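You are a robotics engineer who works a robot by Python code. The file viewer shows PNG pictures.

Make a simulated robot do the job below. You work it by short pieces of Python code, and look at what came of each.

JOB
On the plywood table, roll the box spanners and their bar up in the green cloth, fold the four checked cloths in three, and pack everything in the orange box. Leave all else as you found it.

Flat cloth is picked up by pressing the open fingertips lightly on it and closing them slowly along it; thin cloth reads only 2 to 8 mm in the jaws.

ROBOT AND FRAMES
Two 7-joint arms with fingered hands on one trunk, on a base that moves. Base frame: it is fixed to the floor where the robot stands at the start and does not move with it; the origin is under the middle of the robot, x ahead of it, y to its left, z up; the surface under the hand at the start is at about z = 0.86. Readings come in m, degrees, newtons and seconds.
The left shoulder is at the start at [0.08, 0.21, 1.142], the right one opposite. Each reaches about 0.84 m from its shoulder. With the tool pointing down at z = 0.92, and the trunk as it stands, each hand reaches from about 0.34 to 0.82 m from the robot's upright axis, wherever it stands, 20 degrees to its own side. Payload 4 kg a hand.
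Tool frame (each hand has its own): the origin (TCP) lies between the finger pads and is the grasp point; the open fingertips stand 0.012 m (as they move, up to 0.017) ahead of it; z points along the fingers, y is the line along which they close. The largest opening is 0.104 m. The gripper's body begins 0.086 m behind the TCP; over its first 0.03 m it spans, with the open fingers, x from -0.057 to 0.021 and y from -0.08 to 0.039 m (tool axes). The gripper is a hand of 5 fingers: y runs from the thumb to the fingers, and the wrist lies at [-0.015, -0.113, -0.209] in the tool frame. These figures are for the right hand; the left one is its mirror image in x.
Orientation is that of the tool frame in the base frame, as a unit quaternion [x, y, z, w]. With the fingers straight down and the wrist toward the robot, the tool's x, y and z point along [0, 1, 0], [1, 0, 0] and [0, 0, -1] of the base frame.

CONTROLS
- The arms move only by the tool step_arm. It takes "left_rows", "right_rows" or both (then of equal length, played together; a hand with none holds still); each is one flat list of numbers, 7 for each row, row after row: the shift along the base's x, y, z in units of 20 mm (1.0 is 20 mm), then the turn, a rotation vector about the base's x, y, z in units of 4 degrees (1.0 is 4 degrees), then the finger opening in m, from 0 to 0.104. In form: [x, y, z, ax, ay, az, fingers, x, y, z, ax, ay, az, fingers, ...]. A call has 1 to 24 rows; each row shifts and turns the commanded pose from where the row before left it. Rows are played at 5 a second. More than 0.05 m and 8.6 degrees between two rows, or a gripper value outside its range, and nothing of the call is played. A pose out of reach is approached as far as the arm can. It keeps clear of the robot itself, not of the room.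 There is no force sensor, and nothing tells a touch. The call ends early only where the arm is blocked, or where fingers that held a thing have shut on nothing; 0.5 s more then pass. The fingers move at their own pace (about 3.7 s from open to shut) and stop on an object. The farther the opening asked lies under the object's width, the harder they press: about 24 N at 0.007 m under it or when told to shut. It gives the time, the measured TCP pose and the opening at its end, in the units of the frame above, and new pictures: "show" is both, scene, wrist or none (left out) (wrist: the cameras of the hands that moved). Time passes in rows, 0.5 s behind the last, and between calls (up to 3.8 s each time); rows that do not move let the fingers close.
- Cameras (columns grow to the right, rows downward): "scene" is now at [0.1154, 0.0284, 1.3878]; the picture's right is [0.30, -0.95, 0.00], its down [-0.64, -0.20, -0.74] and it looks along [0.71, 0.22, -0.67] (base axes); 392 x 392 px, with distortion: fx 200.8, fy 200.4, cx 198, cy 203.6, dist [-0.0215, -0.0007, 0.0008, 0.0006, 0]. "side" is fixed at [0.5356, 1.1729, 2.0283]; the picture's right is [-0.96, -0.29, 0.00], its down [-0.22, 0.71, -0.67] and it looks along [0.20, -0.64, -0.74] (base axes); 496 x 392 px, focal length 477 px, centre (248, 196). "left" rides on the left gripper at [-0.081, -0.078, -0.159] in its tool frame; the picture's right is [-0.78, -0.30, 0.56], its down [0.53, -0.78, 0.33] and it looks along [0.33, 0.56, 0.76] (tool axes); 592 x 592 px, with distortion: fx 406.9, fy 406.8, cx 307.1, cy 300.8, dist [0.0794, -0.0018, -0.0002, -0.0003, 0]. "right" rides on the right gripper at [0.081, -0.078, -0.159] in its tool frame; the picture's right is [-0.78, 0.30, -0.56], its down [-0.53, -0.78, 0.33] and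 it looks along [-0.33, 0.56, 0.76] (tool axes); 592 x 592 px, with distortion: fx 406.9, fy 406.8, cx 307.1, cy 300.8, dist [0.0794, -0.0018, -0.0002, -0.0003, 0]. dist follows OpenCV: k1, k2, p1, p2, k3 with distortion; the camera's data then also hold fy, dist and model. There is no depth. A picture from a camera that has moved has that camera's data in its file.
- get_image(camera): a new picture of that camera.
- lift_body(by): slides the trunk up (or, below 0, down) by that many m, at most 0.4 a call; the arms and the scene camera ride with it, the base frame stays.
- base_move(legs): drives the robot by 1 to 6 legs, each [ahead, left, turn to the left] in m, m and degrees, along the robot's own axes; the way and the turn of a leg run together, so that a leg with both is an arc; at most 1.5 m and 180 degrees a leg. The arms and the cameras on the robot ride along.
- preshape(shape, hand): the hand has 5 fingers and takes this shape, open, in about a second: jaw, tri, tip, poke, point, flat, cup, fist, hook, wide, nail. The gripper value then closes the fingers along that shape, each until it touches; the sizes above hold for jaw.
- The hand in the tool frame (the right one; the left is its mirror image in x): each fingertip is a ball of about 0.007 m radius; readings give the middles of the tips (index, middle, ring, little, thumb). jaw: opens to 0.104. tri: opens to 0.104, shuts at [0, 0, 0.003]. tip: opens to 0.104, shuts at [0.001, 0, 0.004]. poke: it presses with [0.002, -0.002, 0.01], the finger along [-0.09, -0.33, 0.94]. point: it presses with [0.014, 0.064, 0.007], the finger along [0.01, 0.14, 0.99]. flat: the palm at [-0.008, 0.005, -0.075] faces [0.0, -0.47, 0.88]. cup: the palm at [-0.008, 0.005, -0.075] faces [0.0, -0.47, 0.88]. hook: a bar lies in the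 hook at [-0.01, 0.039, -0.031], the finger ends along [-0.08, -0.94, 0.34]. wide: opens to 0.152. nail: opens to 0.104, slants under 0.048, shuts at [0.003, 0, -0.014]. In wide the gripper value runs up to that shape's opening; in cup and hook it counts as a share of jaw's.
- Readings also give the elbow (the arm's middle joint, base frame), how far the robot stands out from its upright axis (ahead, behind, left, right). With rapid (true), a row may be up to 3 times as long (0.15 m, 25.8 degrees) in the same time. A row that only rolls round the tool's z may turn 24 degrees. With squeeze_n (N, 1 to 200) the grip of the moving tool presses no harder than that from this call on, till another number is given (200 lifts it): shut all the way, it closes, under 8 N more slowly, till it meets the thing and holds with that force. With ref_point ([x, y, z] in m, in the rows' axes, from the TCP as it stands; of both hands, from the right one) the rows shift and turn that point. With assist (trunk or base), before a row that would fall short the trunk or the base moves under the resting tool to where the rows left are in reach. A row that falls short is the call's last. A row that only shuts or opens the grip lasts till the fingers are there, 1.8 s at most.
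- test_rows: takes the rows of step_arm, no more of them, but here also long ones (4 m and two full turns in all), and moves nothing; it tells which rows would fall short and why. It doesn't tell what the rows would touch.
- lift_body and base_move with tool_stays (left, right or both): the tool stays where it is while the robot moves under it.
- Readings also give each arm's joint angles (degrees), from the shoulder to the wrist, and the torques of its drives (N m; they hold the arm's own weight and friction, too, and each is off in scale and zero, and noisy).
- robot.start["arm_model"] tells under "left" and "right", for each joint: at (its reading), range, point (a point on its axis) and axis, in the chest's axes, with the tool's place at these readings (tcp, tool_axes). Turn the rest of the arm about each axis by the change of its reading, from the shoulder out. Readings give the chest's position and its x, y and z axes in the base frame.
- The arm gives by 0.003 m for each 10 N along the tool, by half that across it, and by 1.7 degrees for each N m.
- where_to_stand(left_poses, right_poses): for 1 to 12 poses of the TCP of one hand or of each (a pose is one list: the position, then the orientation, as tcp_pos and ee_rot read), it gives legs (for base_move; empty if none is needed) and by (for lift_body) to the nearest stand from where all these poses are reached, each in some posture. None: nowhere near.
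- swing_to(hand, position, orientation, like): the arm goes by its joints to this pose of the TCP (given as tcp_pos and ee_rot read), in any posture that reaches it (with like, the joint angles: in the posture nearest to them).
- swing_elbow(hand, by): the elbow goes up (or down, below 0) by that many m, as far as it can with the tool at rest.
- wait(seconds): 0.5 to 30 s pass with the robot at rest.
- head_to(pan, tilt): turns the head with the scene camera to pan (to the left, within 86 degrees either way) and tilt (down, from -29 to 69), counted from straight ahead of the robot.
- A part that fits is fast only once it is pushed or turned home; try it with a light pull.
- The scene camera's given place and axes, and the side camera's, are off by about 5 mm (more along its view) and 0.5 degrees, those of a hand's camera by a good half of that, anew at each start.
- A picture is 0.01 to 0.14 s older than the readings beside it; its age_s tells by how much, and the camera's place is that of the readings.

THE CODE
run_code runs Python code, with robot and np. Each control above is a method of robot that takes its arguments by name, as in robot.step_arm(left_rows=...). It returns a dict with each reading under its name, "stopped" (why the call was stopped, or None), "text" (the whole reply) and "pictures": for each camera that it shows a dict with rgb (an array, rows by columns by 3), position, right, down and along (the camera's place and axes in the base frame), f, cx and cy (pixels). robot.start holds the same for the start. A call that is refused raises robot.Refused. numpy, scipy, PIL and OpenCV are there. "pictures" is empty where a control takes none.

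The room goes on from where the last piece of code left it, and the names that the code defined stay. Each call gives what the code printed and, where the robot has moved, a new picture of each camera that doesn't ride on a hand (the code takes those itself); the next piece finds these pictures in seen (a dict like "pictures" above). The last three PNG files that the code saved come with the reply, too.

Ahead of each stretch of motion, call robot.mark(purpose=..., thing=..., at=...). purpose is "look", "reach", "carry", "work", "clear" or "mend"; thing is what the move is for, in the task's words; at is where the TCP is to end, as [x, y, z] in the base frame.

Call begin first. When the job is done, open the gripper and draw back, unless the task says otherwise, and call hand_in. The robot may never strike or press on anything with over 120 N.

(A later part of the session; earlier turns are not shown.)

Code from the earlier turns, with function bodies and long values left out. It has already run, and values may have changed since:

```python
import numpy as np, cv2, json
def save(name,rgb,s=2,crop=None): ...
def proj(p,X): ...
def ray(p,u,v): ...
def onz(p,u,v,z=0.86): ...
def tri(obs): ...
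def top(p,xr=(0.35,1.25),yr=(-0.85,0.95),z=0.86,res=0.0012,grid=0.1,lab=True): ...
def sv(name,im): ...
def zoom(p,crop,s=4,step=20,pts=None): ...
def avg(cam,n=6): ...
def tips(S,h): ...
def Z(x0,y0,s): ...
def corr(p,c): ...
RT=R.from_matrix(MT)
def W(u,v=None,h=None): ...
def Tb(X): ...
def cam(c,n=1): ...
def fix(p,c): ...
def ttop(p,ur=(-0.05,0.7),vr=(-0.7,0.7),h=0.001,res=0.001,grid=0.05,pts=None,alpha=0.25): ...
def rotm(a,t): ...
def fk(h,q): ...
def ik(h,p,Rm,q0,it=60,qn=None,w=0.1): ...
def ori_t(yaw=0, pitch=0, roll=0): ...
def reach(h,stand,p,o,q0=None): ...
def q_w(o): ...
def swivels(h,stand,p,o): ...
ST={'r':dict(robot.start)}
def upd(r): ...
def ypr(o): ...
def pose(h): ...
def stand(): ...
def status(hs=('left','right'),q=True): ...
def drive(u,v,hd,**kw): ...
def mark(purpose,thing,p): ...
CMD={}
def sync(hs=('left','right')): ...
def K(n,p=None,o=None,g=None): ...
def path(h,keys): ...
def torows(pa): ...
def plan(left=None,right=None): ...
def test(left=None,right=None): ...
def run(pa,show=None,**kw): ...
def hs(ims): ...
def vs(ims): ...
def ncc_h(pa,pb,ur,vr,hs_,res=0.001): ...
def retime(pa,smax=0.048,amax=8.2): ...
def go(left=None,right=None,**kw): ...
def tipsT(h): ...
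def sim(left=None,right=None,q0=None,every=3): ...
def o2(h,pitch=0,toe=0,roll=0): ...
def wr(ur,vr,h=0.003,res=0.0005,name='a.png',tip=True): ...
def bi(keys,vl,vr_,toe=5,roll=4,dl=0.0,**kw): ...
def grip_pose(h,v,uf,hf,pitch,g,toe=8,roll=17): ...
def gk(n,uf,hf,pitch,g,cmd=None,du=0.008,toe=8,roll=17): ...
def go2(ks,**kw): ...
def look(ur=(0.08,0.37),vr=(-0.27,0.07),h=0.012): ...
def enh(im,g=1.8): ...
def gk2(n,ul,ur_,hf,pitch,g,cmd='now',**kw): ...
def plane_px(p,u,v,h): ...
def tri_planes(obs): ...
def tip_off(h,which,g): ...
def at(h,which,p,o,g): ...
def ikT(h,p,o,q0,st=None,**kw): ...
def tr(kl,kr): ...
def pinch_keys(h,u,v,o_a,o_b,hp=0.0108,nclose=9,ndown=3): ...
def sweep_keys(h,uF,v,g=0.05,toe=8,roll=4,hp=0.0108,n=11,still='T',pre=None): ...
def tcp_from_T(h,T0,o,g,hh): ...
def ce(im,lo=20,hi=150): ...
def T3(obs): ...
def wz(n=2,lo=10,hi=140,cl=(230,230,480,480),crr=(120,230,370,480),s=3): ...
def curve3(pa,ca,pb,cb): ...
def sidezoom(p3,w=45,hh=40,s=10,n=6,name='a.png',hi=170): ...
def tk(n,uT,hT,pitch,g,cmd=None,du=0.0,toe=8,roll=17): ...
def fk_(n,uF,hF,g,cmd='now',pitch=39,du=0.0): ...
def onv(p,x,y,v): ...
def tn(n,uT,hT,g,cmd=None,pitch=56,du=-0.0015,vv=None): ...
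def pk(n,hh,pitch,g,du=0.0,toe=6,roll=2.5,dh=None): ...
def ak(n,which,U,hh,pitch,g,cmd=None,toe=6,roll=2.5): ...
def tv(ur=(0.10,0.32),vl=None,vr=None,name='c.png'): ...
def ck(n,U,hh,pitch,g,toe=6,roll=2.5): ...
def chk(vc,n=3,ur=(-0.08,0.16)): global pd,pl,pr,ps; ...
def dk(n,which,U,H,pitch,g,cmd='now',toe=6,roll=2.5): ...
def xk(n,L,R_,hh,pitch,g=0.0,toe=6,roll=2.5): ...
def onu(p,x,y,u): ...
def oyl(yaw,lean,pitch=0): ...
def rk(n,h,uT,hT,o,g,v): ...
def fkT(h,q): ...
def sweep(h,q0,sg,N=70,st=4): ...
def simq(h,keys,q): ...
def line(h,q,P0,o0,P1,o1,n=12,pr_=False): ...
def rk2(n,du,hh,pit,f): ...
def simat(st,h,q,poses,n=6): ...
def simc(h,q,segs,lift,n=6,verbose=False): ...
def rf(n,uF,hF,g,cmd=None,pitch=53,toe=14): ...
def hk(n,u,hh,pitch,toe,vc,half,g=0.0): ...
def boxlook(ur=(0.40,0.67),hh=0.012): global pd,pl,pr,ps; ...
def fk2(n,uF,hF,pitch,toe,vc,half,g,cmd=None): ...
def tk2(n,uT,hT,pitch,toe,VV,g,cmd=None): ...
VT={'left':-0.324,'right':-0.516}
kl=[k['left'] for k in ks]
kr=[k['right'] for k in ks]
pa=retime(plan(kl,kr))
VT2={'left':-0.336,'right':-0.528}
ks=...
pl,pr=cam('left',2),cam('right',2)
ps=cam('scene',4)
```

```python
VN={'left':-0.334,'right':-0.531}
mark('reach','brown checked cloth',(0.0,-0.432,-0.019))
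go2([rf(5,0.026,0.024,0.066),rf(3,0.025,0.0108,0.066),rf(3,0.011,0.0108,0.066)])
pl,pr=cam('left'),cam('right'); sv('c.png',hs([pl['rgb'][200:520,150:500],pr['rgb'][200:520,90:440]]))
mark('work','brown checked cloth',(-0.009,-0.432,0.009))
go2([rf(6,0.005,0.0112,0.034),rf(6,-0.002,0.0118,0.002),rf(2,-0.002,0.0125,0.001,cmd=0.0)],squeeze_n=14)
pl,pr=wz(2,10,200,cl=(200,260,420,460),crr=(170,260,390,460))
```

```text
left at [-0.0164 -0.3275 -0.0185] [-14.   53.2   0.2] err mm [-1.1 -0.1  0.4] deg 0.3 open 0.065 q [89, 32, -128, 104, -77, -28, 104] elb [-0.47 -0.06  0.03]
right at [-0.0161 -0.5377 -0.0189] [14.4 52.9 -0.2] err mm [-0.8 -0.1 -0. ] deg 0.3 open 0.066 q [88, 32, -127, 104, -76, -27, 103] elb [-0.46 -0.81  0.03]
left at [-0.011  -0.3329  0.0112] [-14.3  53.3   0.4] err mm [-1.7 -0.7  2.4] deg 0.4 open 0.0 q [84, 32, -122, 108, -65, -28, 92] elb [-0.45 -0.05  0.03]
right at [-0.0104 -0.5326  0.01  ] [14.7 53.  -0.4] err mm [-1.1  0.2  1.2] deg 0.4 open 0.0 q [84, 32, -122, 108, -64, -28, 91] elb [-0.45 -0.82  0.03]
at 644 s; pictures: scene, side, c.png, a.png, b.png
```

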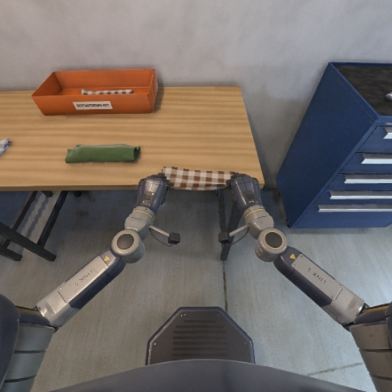

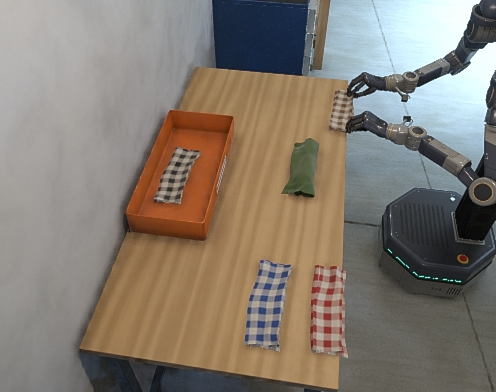

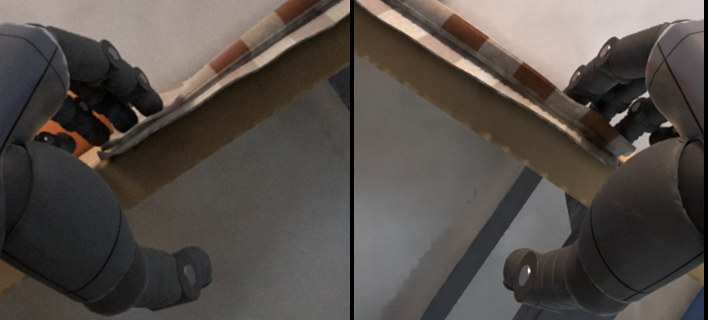

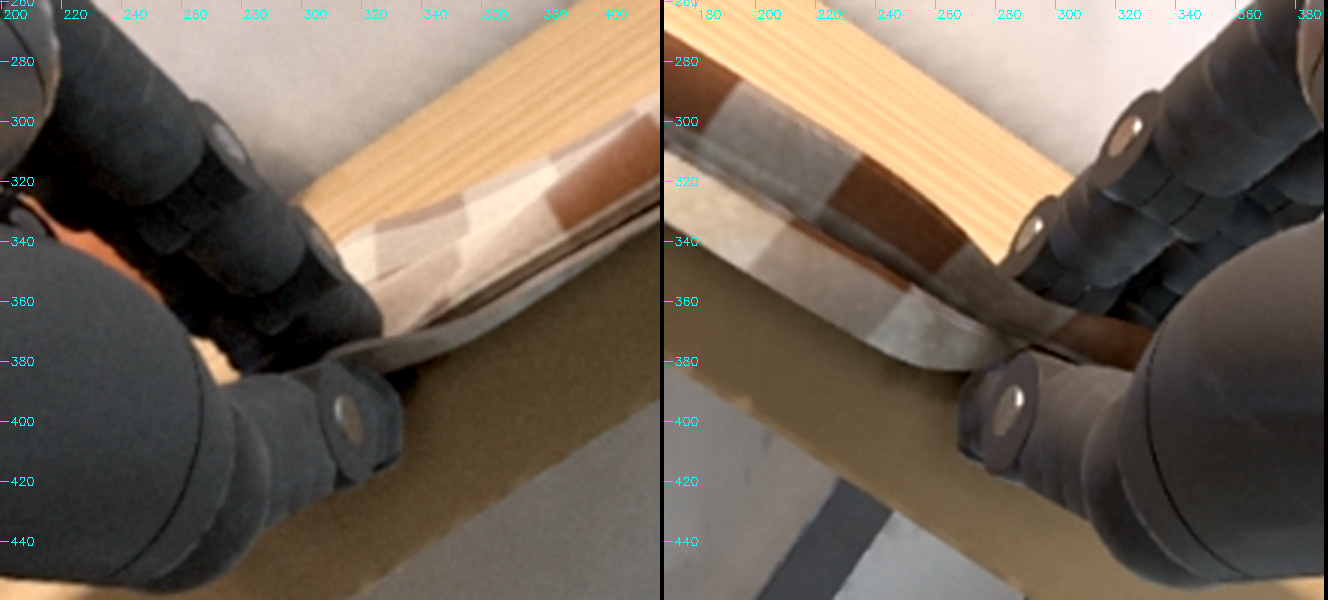

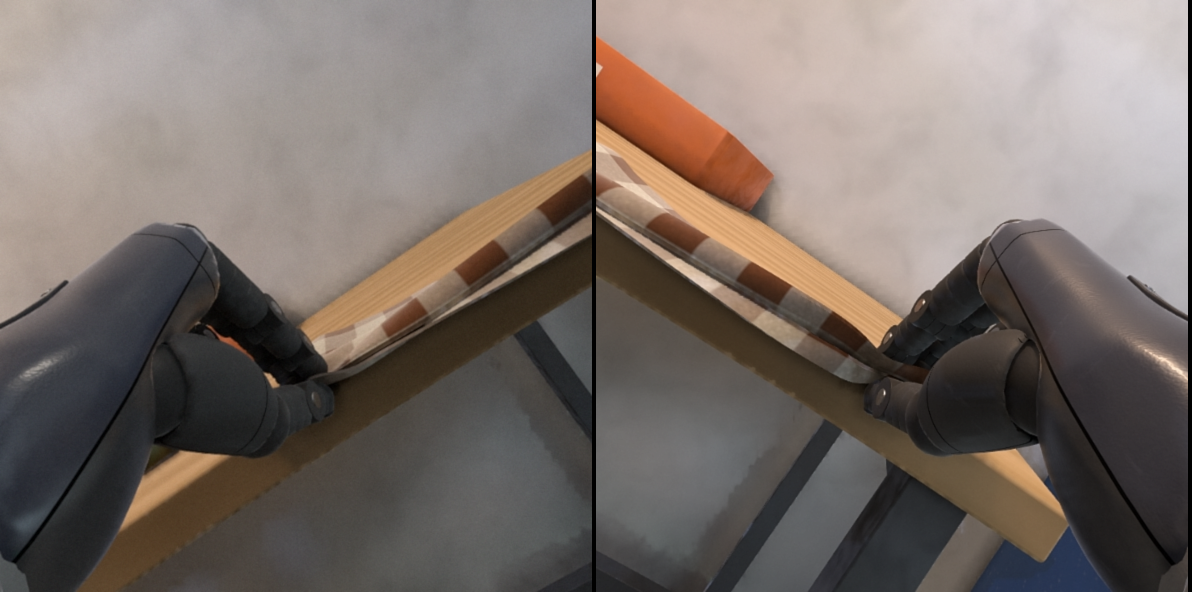

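```python
pl=cam('left',4); ps=cam('scene',8); pd=cam('side',8)
a=dict(pl); a['rgb']=ce(pl['rgb'],0,130)
sv('a.png',zoom(a,(230,290,410,430),6,20))
sv('b.png',hs([ttop(ps,(-0.05,0.11),(-0.6,-0.26),0.005,0.0005,0.02,alpha=0.2),ttop(pd,(-0.05,0.11),(-0.6,-0.26),0.005,0.0005,0.02,alpha=0.2)]))
print(tipsT('left').round(4),tipsT('right').round(4)); print(ST['r']['left_fingertips'],ST['r']['right_fingertips'])
```

```text
[[-0.0055 -0.3356  0.0129]
 [-0.0011 -0.3236  0.0128]
 [-0.0035 -0.306   0.0103]
 [-0.0088 -0.2894  0.0203]
 [-0.0133 -0.3304 -0.    ]] [[-0.0037 -0.5264  0.0122]
 [-0.0002 -0.5434  0.0104]
 [-0.0033 -0.5592  0.0097]
 [-0.0091 -0.5762  0.0178]
 [-0.0129 -0.5333 -0.0005]]
[[-0.0013, 0.0049, 0.0038], [0.0114, 0.0056, 0.005], [0.0279, -0.0004, 0.0012], [0.0427, 0.0021, -0.0121], [0.0018, -0.0107, 0.0044]] [[0.0044, 0.0066, 0.0051], [-0.013, 0.0046, 0.0055], [-0.0275, -0.0001, 0.0005], [-0.0426, 0.0003, -0.0122], [0.0, -0.01, 0.0042]]
at 644 s; pictures: a.png, b.png
```

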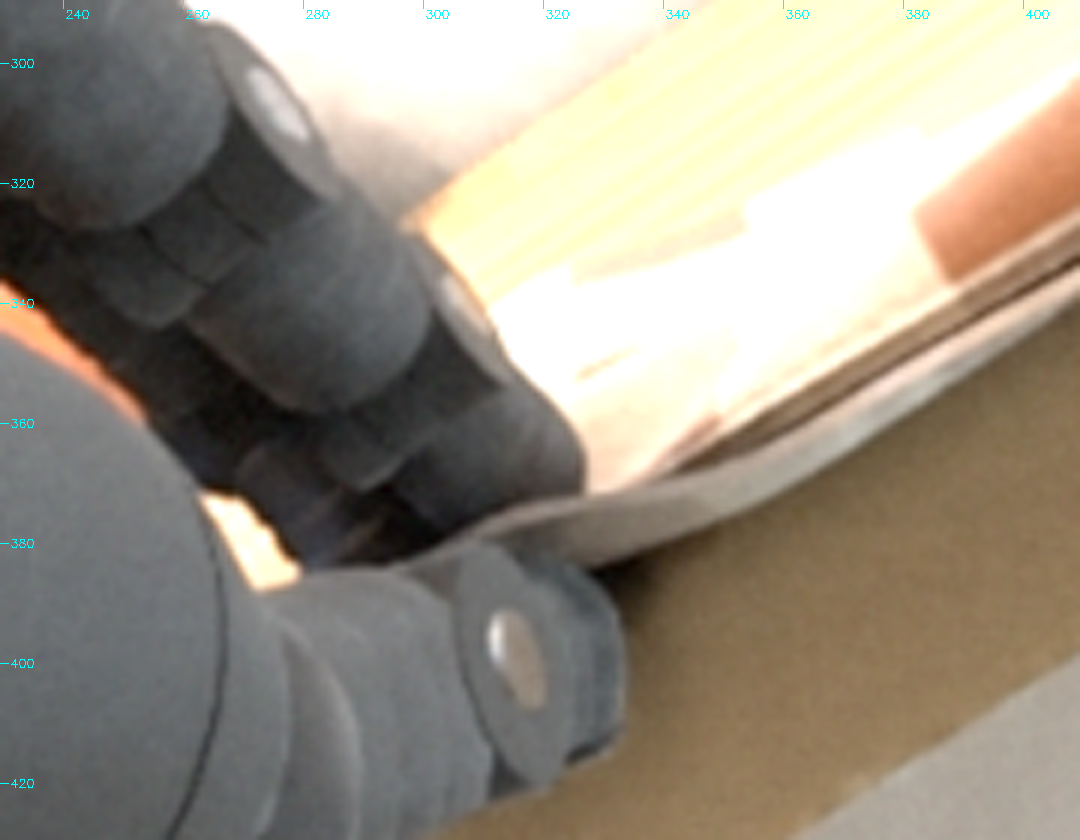

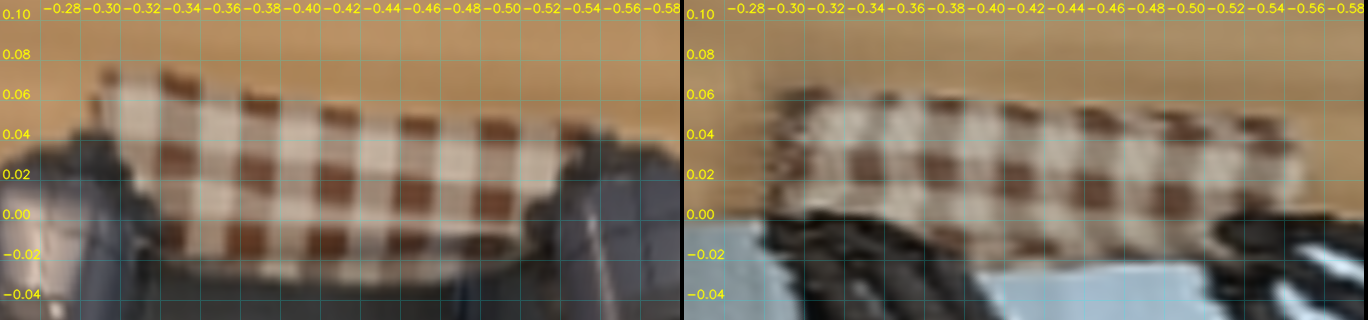

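```python
vc,half=-0.4325,0.1003
mark('carry','brown checked cloth',(0.11,vc,0.21))
go2([hk(3,-0.004,0.04,50,14,vc,half)])
pl,pr=wz(3,0,220,cl=(230,280,430,450),crr=(160,280,360,450),s=4)
ps=cam('scene',8); sv('c.png',ttop(ps,(-0.05,0.11),(-0.6,-0.26),0.03,0.0004,0.02,alpha=0.2))
print(ST['r']['left_fingertips'],ST['r']['right_fingertips'])
```

```text
left at [-0.0048 -0.3323  0.0399] [-14.   49.9  -0.2] err mm [-0.8 -0.1 -0.1] deg 0.2 open 0.0 q [75, 39, -114, 113, -44, -35, 79] elb [-0.42 -0.03  0.05]
right at [-0.0042 -0.5328  0.0399] [14. 50.  0.] err mm [-0.2  0.  -0.1] deg 0.0 open 0.0 q [74, 38, -114, 113, -44, -35, 78] elb [-0.42 -0.83  0.05]
[[-0.0023, 0.0046, 0.0037], [0.0112, 0.0035, 0.0047], [0.0271, 0.0002, 0.0013], [0.0418, 0.0014, -0.0121], [0.0016, -0.0089, 0.0039]] [[0.0044, 0.0066, 0.0051], [-0.013, 0.0046, 0.0055], [-0.0275, -0.0001, 0.0005], [-0.0426, 0.0003, -0.0122], [-0.0002, -0.0094, 0.0043]]
at 645 s; pictures: scene, side, a.png, b.png, c.png
```

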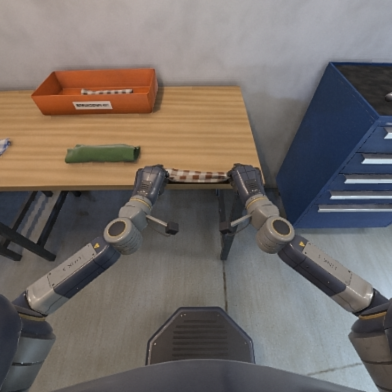

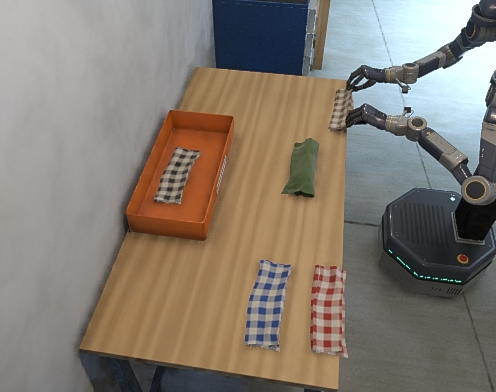

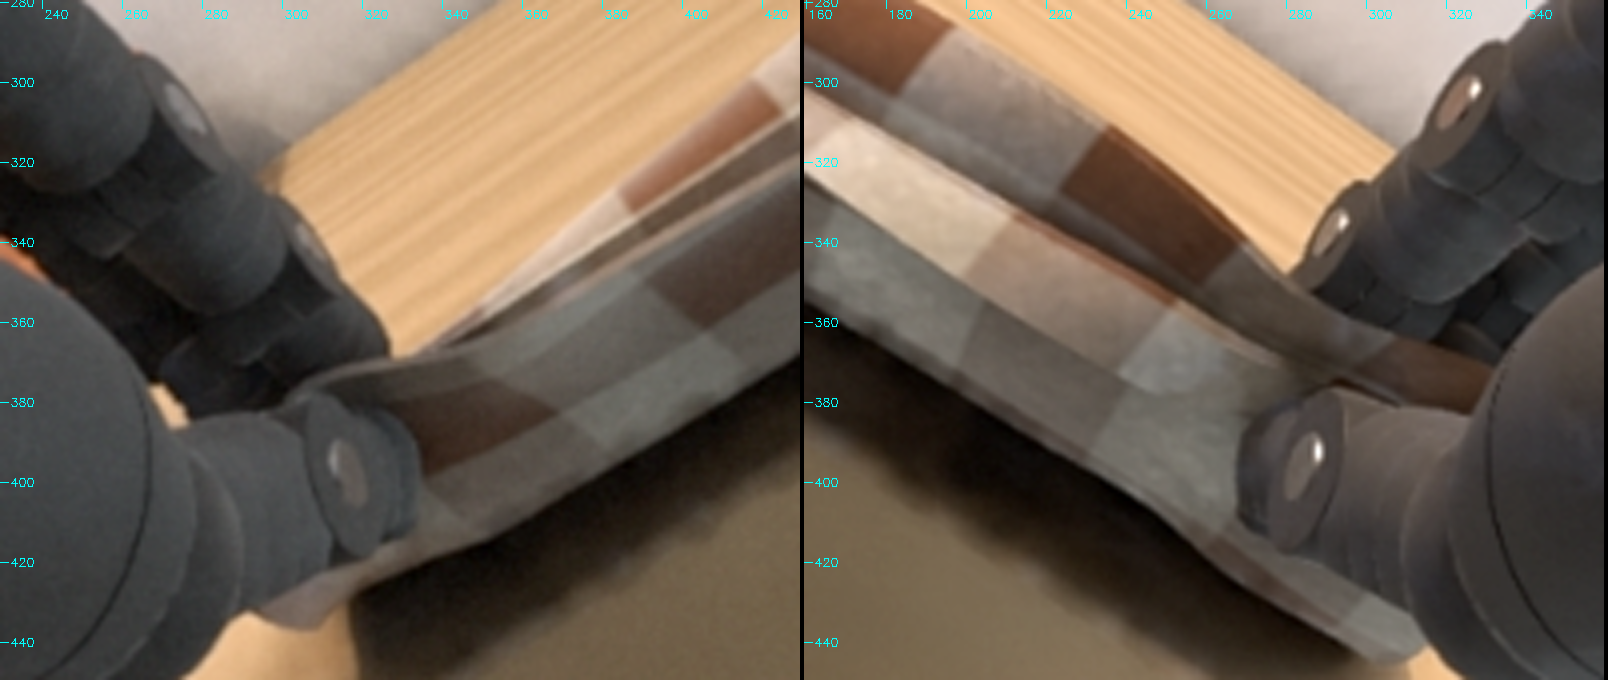

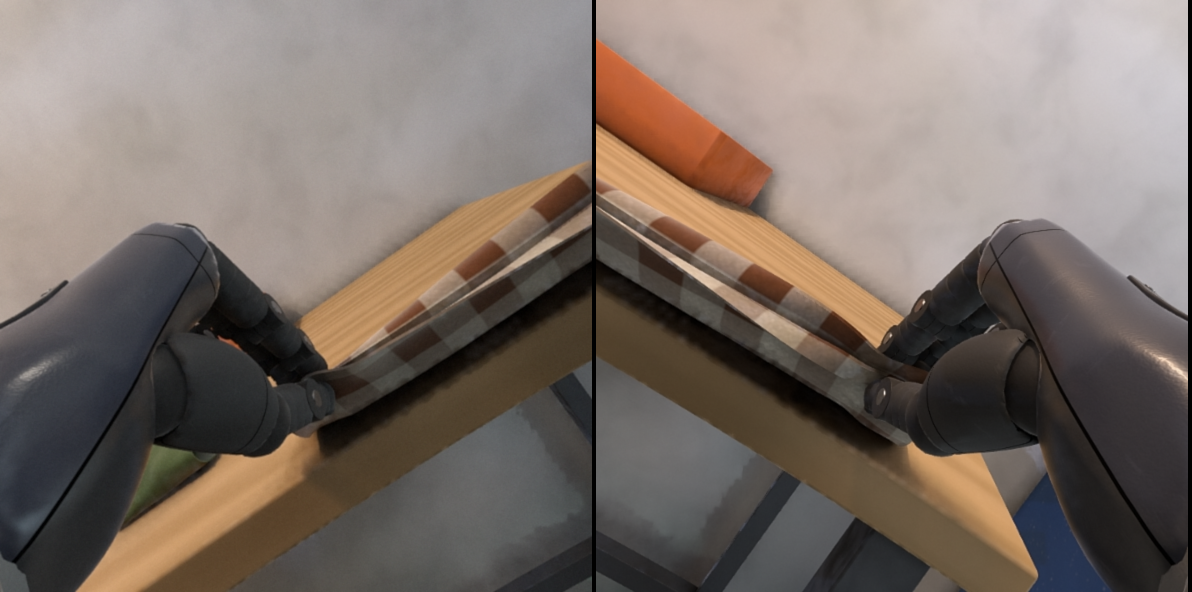

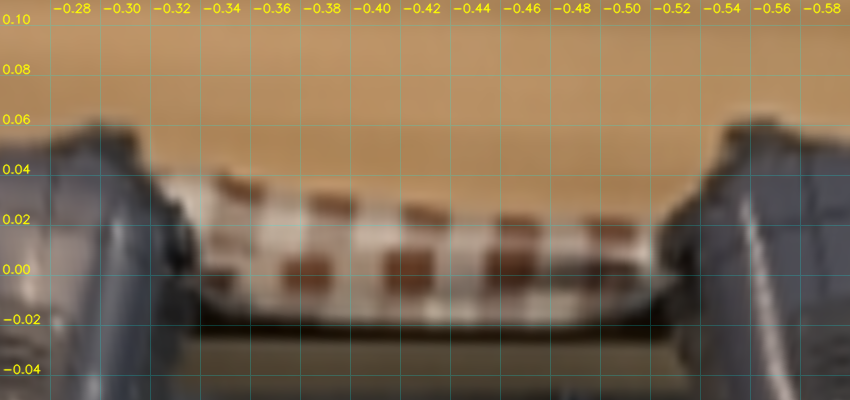

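```python
mark('mend','brown checked cloth',(-0.008,vc,0.011))
go2([hk(3,-0.009,0.0115,53,14,vc,half)])
VN={'left':-0.337,'right':-0.531}
ks=[rf(3,0.0,0.021,0.016),rf(4,0.011,0.020,0.036),rf(2,0.012,0.0108,0.036)]
go([k['left'] for k in ks],None)
print(tipsT('left')[[0,1,4]].round(4))
pl,pr=wz(2,0,200,cl=(200,240,440,480),crr=(160,240,400,480))
ps=cam('scene',8); sv('c.png',ttop(ps,(-0.05,0.11),(-0.6,-0.26),0.008,0.0004,0.02,alpha=0.2))
```

```text
left at [-0.0104 -0.333   0.0135] [-14.   53.3   0. ] err mm [-1.4 -0.8  2. ] deg 0.3 open 0.0 q [86, 32, -122, 108, -64, -27, 90] elb [-0.46 -0.06  0.03]
right at [-0.0098 -0.5331  0.012 ] [14.4 53.  -0.5] err mm [-0.8 -0.3  0.5] deg 0.3 open 0.0 q [85, 31, -122, 108, -63, -28, 89] elb [-0.45 -0.81  0.03]
left at [-0.0069 -0.3327 -0.0065] [-13.9  53.1  -0.1] err mm [-1.4 -0.1  0.4] deg 0.1 open 0.0365 q [87, 30, -124, 105, -71, -25, 96] elb [-0.46 -0.07  0.02]
[[ 0.0095 -0.3426  0.0115]
 [ 0.013  -0.3261  0.0111]
 [-0.0197 -0.3292 -0.0295]]
at 649 s; pictures: scene, side, a.png, b.png, c.png
```

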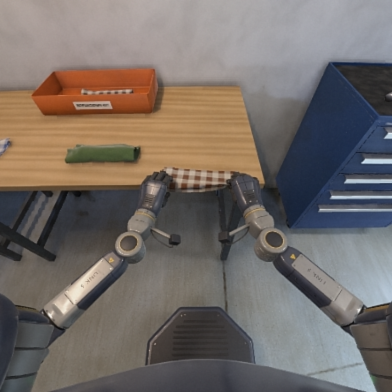

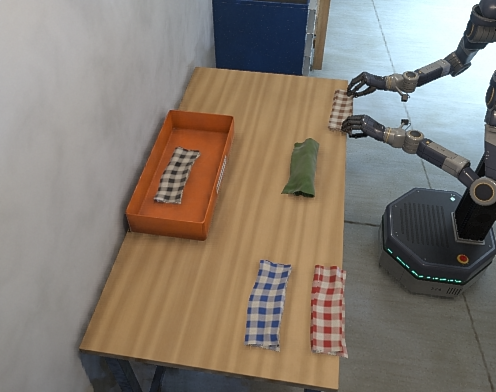

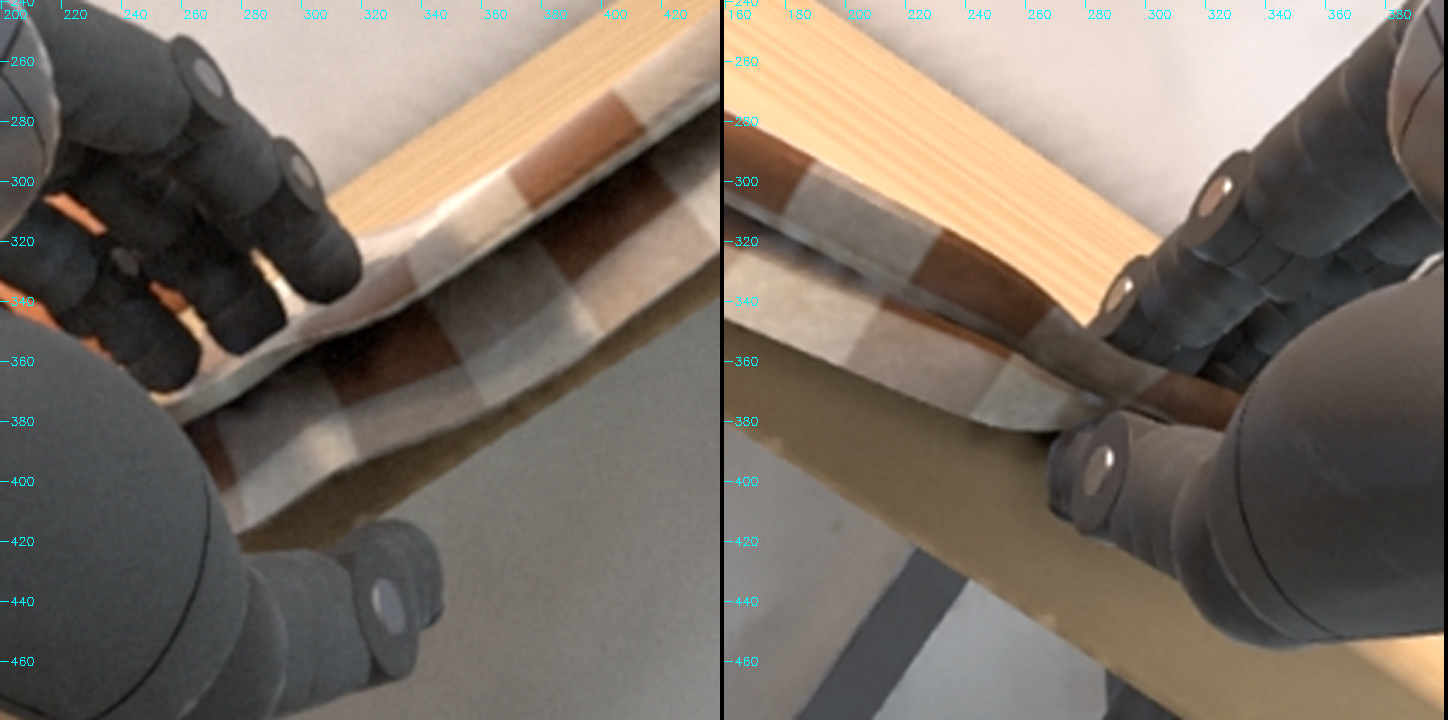

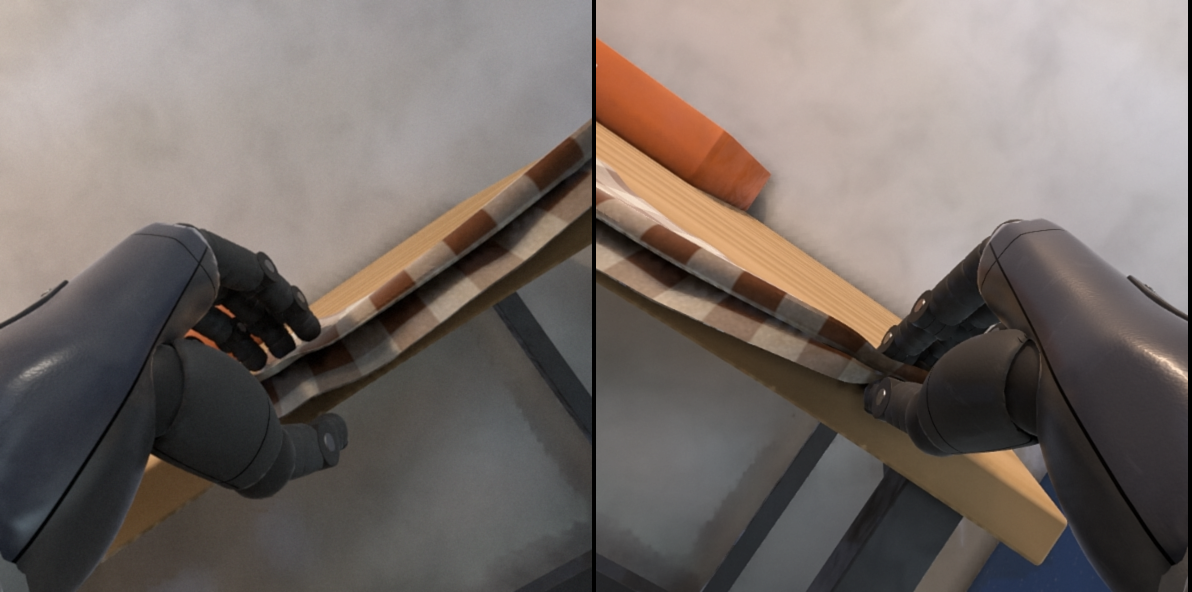

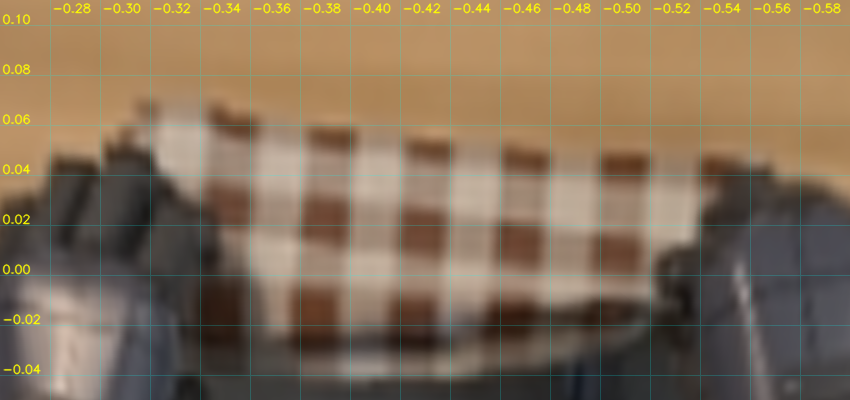

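```python
def raypt(p,x,y,v):
    d=RT.inv().apply(ray(p,x,y)); c_=Tb(np.array(p['position'])); return (c_+d*(v-c_[1])/d[1]).round(4)
def rayu(p,x,y,u):
    d=RT.inv().apply(ray(p,x,y)); c_=Tb(np.array(p['position'])); return (c_+d*(u-c_[0])/d[0]).round(4)
for nm,(x,y) in {'edge1':(318,395),'edge2':(361,374),'edge0':(280,417),'crest':(320,349),'tabbot':(350,402)}.items():
    print(nm,[rayu(pl,x,y,u).tolist() for u in (0,-0.01,-0.02,-0.03)])
sv('a.png',zoom(ps,(150,155,215,205),14,5))
pd=sidezoom((-0.01,-0.33,0.0),22,18,18,n=10,name='b.png',hi=220)
```

```text
edge1 [[0.0, -0.3299, -0.017], [-0.01, -0.332, -0.0148], [-0.02, -0.334, -0.0125], [-0.03, -0.3361, -0.0103]]
edge2 [[0.0, -0.3527, -0.02], [-0.01, -0.3536, -0.0176], [-0.02, -0.3545, -0.0152], [-0.03, -0.3554, -0.0128]]
edge0 [[0.0, -0.3084, -0.0157], [-0.01, -0.3116, -0.0135], [-0.02, -0.3148, -0.0113], [-0.03, -0.318, -0.0091]]
crest [[0.0, -0.3433, 0.0008], [-0.01, -0.3447, 0.0021], [-0.02, -0.3461, 0.0034], [-0.03, -0.3475, 0.0047]]
tabbot [[0.0, -0.3407, -0.0282], [-0.01, -0.3422, -0.0254], [-0.02, -0.3438, -0.0226], [-0.03, -0.3453, -0.0197]]
at 649 s; pictures: a.png, b.png
```

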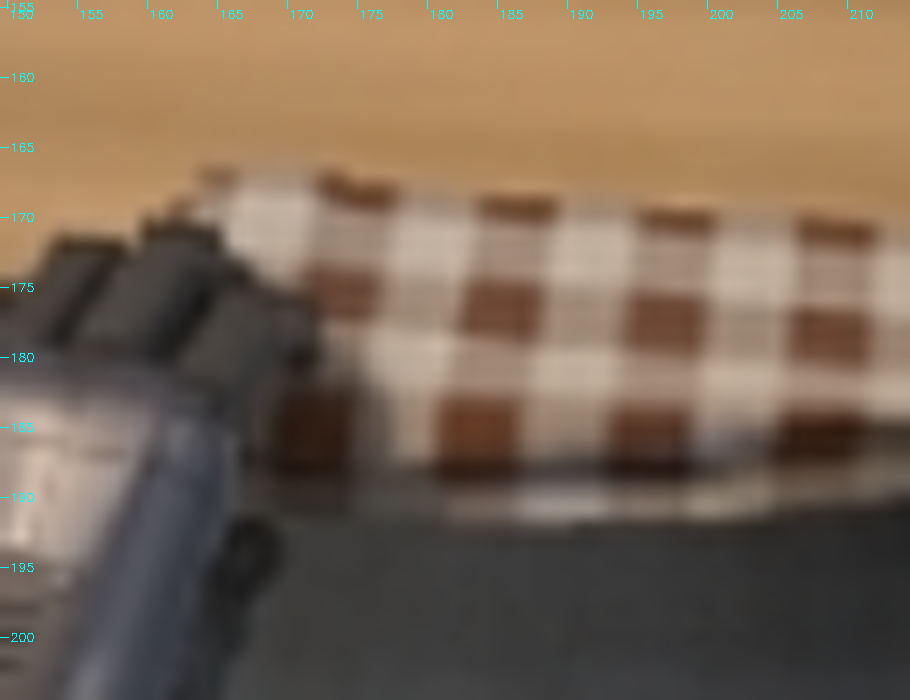

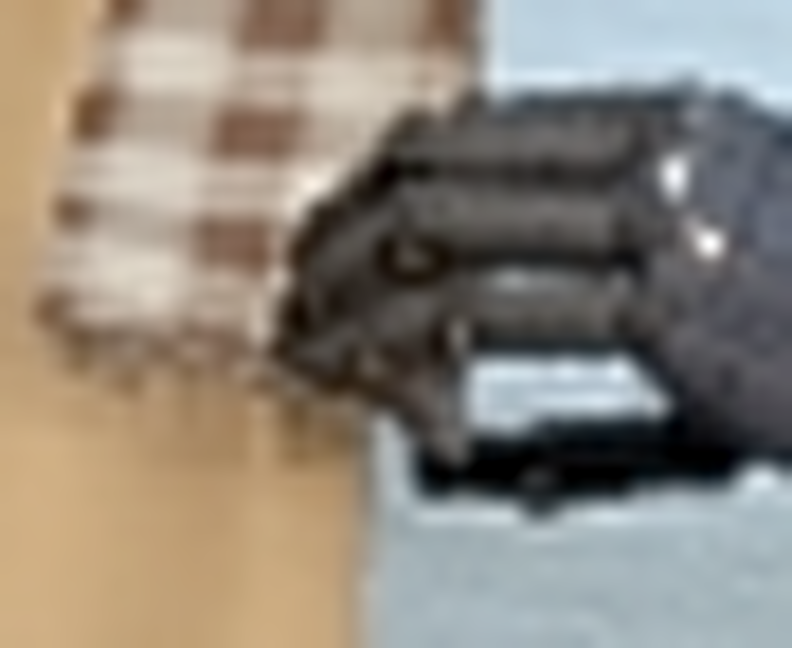

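```python
print(T3([(pl,361,374),(ps,174.5,191)]),T3([(pl,318,395),(ps,168.5,191)]),T3([(pl,338,336),(ps,174.5,188.5)]))
print(proj(ps,W(tipsT('left')[4])))
```

```text
(array([-0.02  , -0.3543, -0.0152]), array([0.0002, 0.0002])) (array([-0.0223, -0.3348, -0.012 ]), array([0.0002, 0.0002])) (array([-0.0251, -0.3563,  0.0044]), array([0.0002, 0.0002]))
[167.49528969 193.63395129]
at 649 s; pictures: none, as the robot has not moved
```

```python
ks=[rf(3,0.0115,0.011,0.021),rf(4,-0.001,0.0118,0.002),rf(2,-0.002,0.0128,0.001,cmd=0.0)]
mark('mend','brown checked cloth',(-0.009,-0.335,0.009))
go([k['left'] for k in ks],None,squeeze_n=14)
pl,pr=wz(2,0,200,cl=(200,240,440,480),crr=(160,240,400,480))
ps=cam('scene',8); sv('c.png',ttop(ps,(-0.05,0.11),(-0.6,-0.26),0.008,0.0004,0.02,alpha=0.2))
print(ST['r']['left_fingertips'])
```

```text
left at [-0.0111 -0.3356  0.0116] [-14.   53.5  -0. ] err mm [-1.8 -0.4  2.5] deg 0.5 open 0.0 q [86, 31, -123, 108, -65, -27, 91] elb [-0.46 -0.06  0.03]
[[-0.005, 0.0052, 0.0042], [0.0103, 0.0044, 0.0051], [0.0278, 0.0001, -0.001], [0.0427, 0.0022, -0.0115], [0.0002, -0.0097, 0.004]]
at 652 s; pictures: scene, side, a.png, b.png, c.png
```

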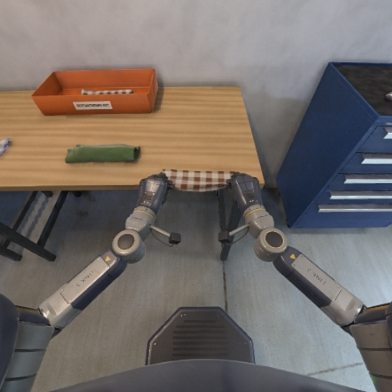

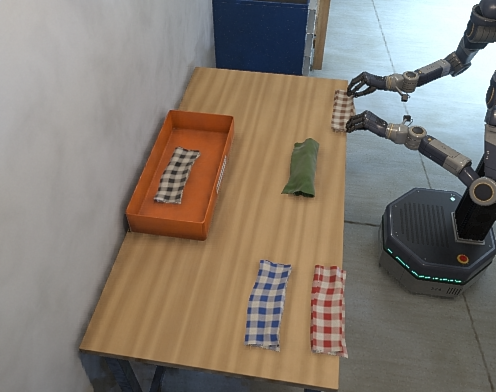

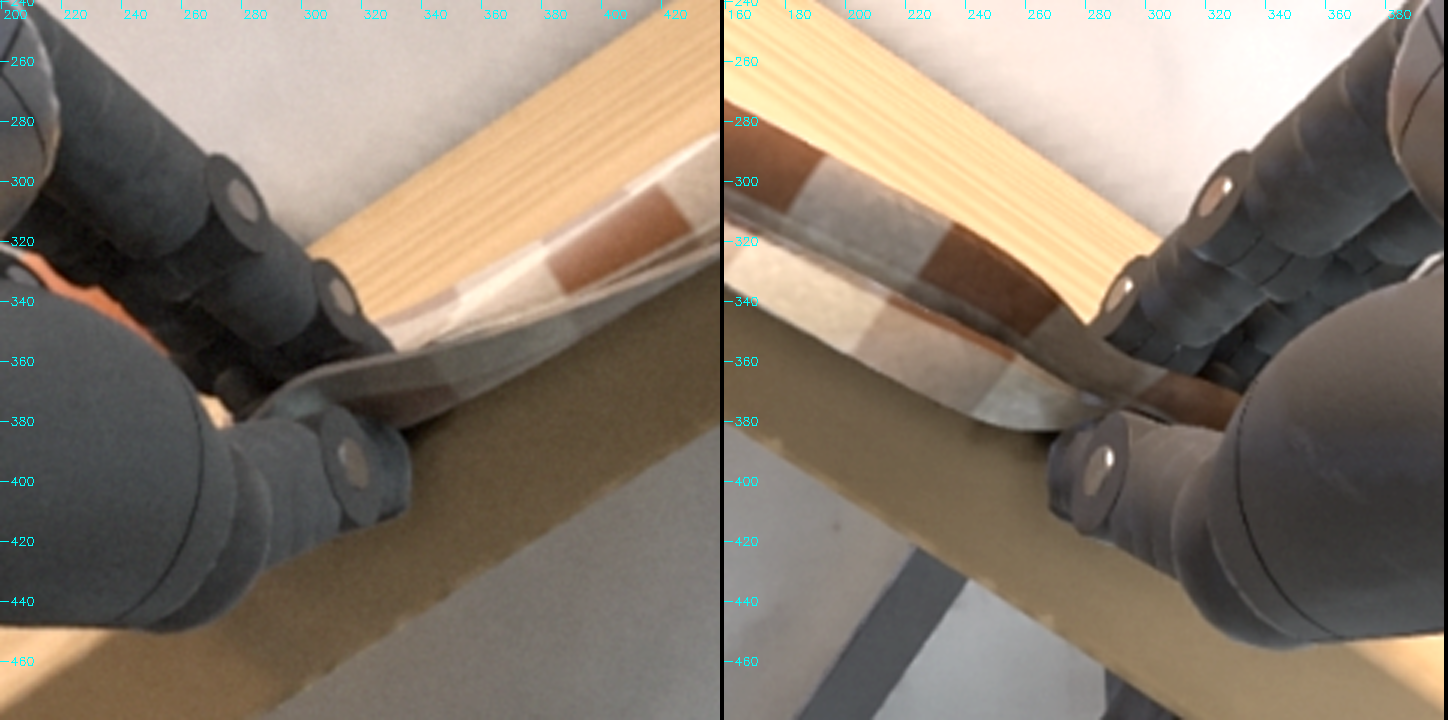

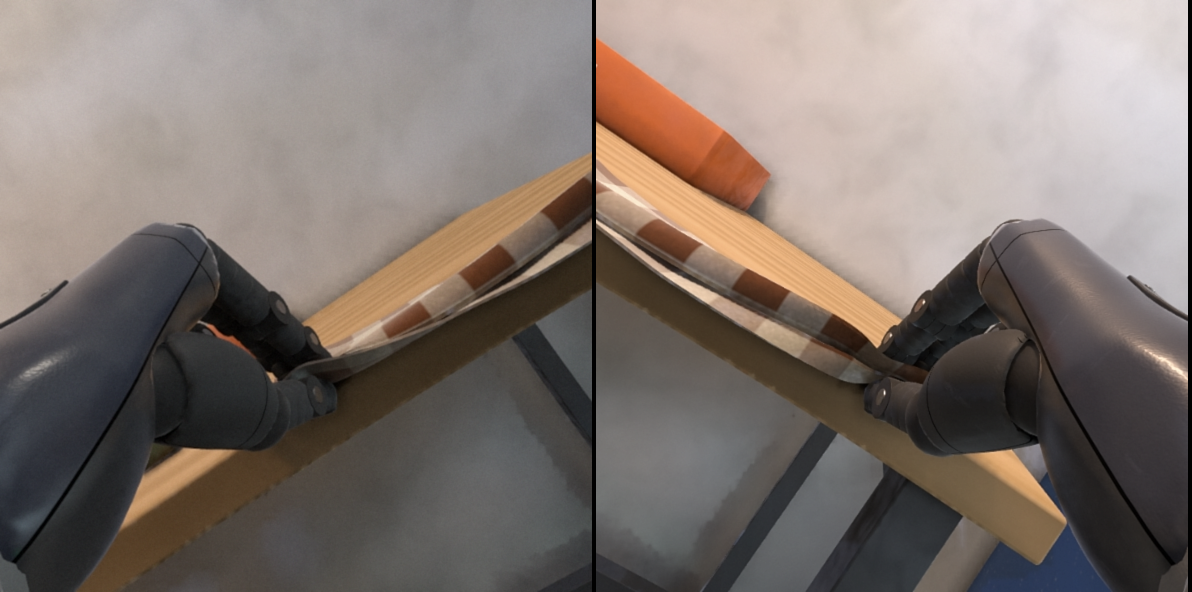

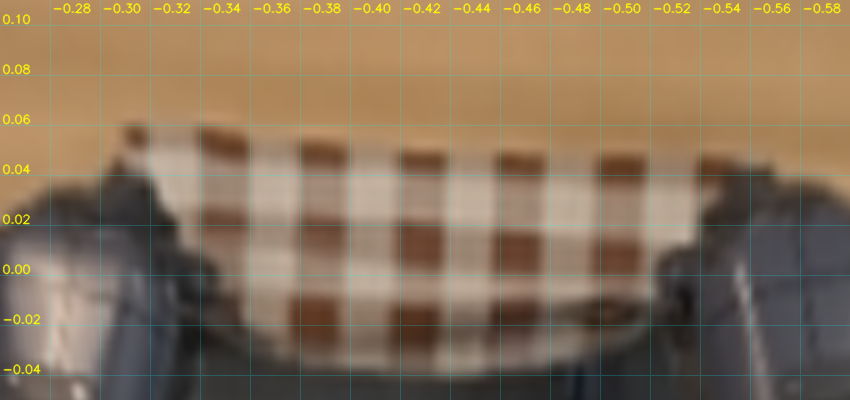

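```python
vc,half=-0.434,0.0992
mark('carry','brown checked cloth',(0.11,vc,0.21))
go2([hk(3,-0.004,0.04,53,14,vc,half),hk(3,0.03,0.11,49,13,vc,half),hk(4,0.11,0.21,42,12,vc,half)])
pl,pr=cam('left'),cam('right'); sv('a.png',hs([pl['rgb'],pr['rgb']]))
pd=sidezoom((0.11,vc,0.17),40,35,10,name='b.png',hi=200)
ps=cam('scene',4); sv('c.png',zoom(ps,(130,70,270,190),6,20))
```

```text
left at [ 0.1088 -0.3357  0.21  ] [-11.6  41.8  -0.3] err mm [-1.2 -0.9 -0. ] deg 0.4 open 0.0 q [41, 77, -76, 102, 17, -53, 61] elb [-0.25 -0.02  0.21]
right at [ 0.1095 -0.5328  0.21  ] [11.9 42.1  0.1] err mm [-0.5  0.4 -0. ] deg 0.1 open 0.0 q [41, 77, -76, 102, 17, -53, 61] elb [-0.24 -0.85  0.21]
at 657 s; pictures: scene, side, a.png, b.png, c.png
```

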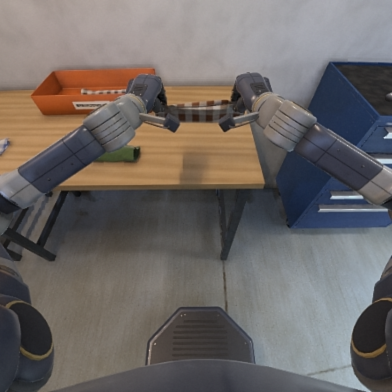

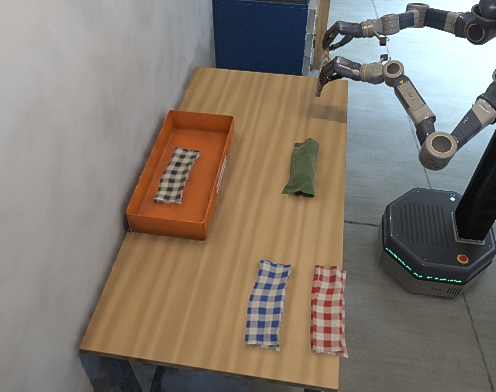

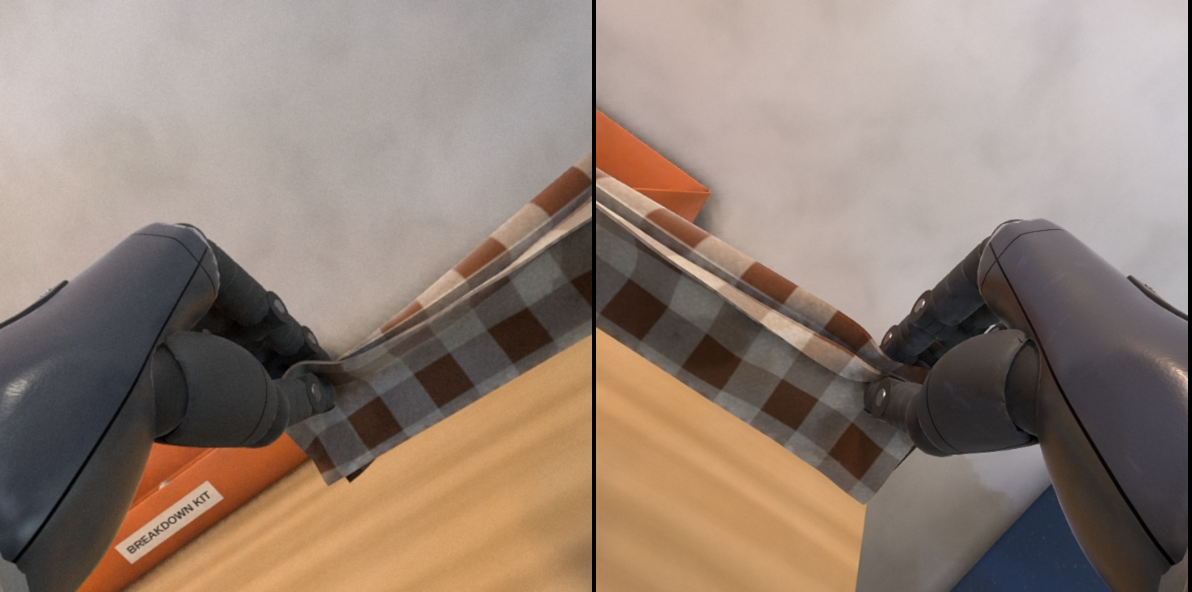

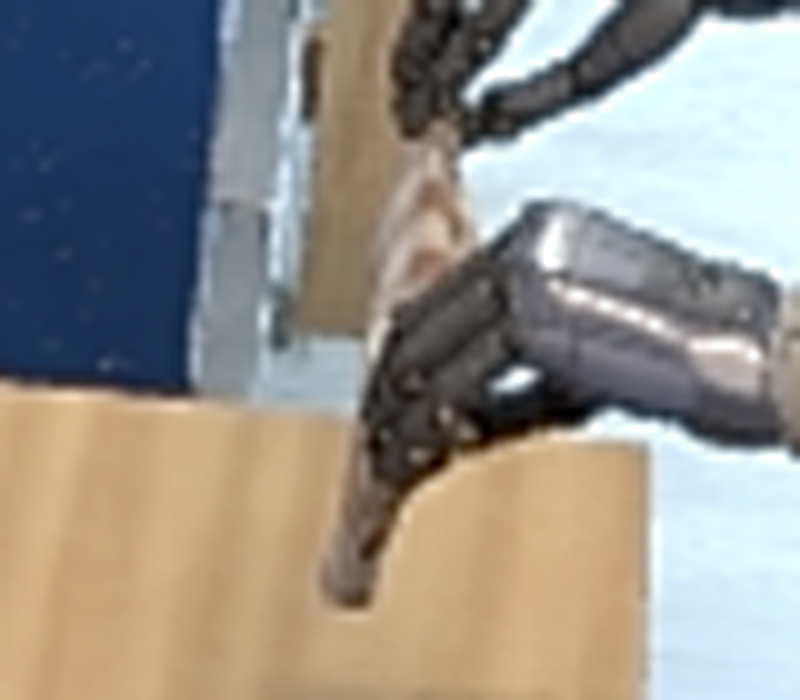

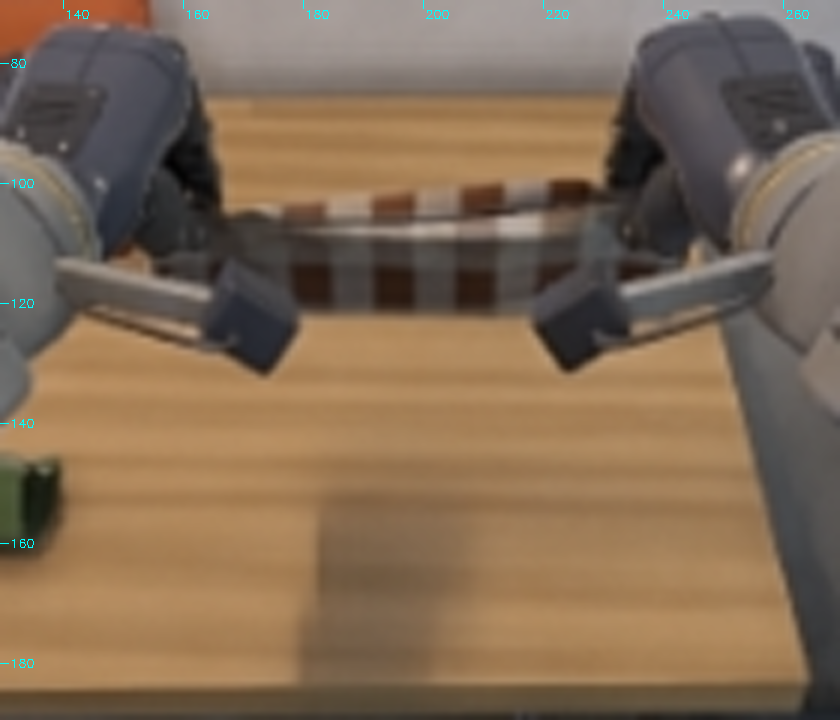

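```python
mark('carry','brown checked cloth',(0.44,0.02,0.21))
r=drive(-0.203,0.02,0.0); sync()
for h in CMD: CMD[h][6]=0.0
status(q=False)
pl,pr=cam('left'),cam('right'); sv('a.png',hs([pl['rgb'],pr['rgb']]))
pd=sidezoom((0.45,0.02,0.15),45,45,9,name='b.png',hi=200)
vc=0.016
ks=[hk(3,0.535,0.19,38,12,vc,half),hk(3,0.606,0.12,36,11,vc,half),hk(2,0.613,0.078,34,11,vc,half),hk(3,0.594,0.05,30,10,vc,half),hk(4,0.570,0.031,26,10,vc,half)]
kl=[k['left'] for k in ks]; kr=[k['right'] for k in ks]
t=tr(kl,kr); print(t)
```

```text
left [0.4407 0.1165 0.2094] [-11.9  41.9  -0.3] open 0.0 elb [0.09 0.43 0.21] 
right [ 0.4402 -0.0817  0.2091] [11.5 41.8  0. ] open 0.0 elb [ 0.08 -0.4   0.21] 
t 660.6 stand [-0.204  0.019 -0.2   -0.005] stopped None
(15, 'every row is in reach')
at 661 s; pictures: scene, side, a.png, b.png
```

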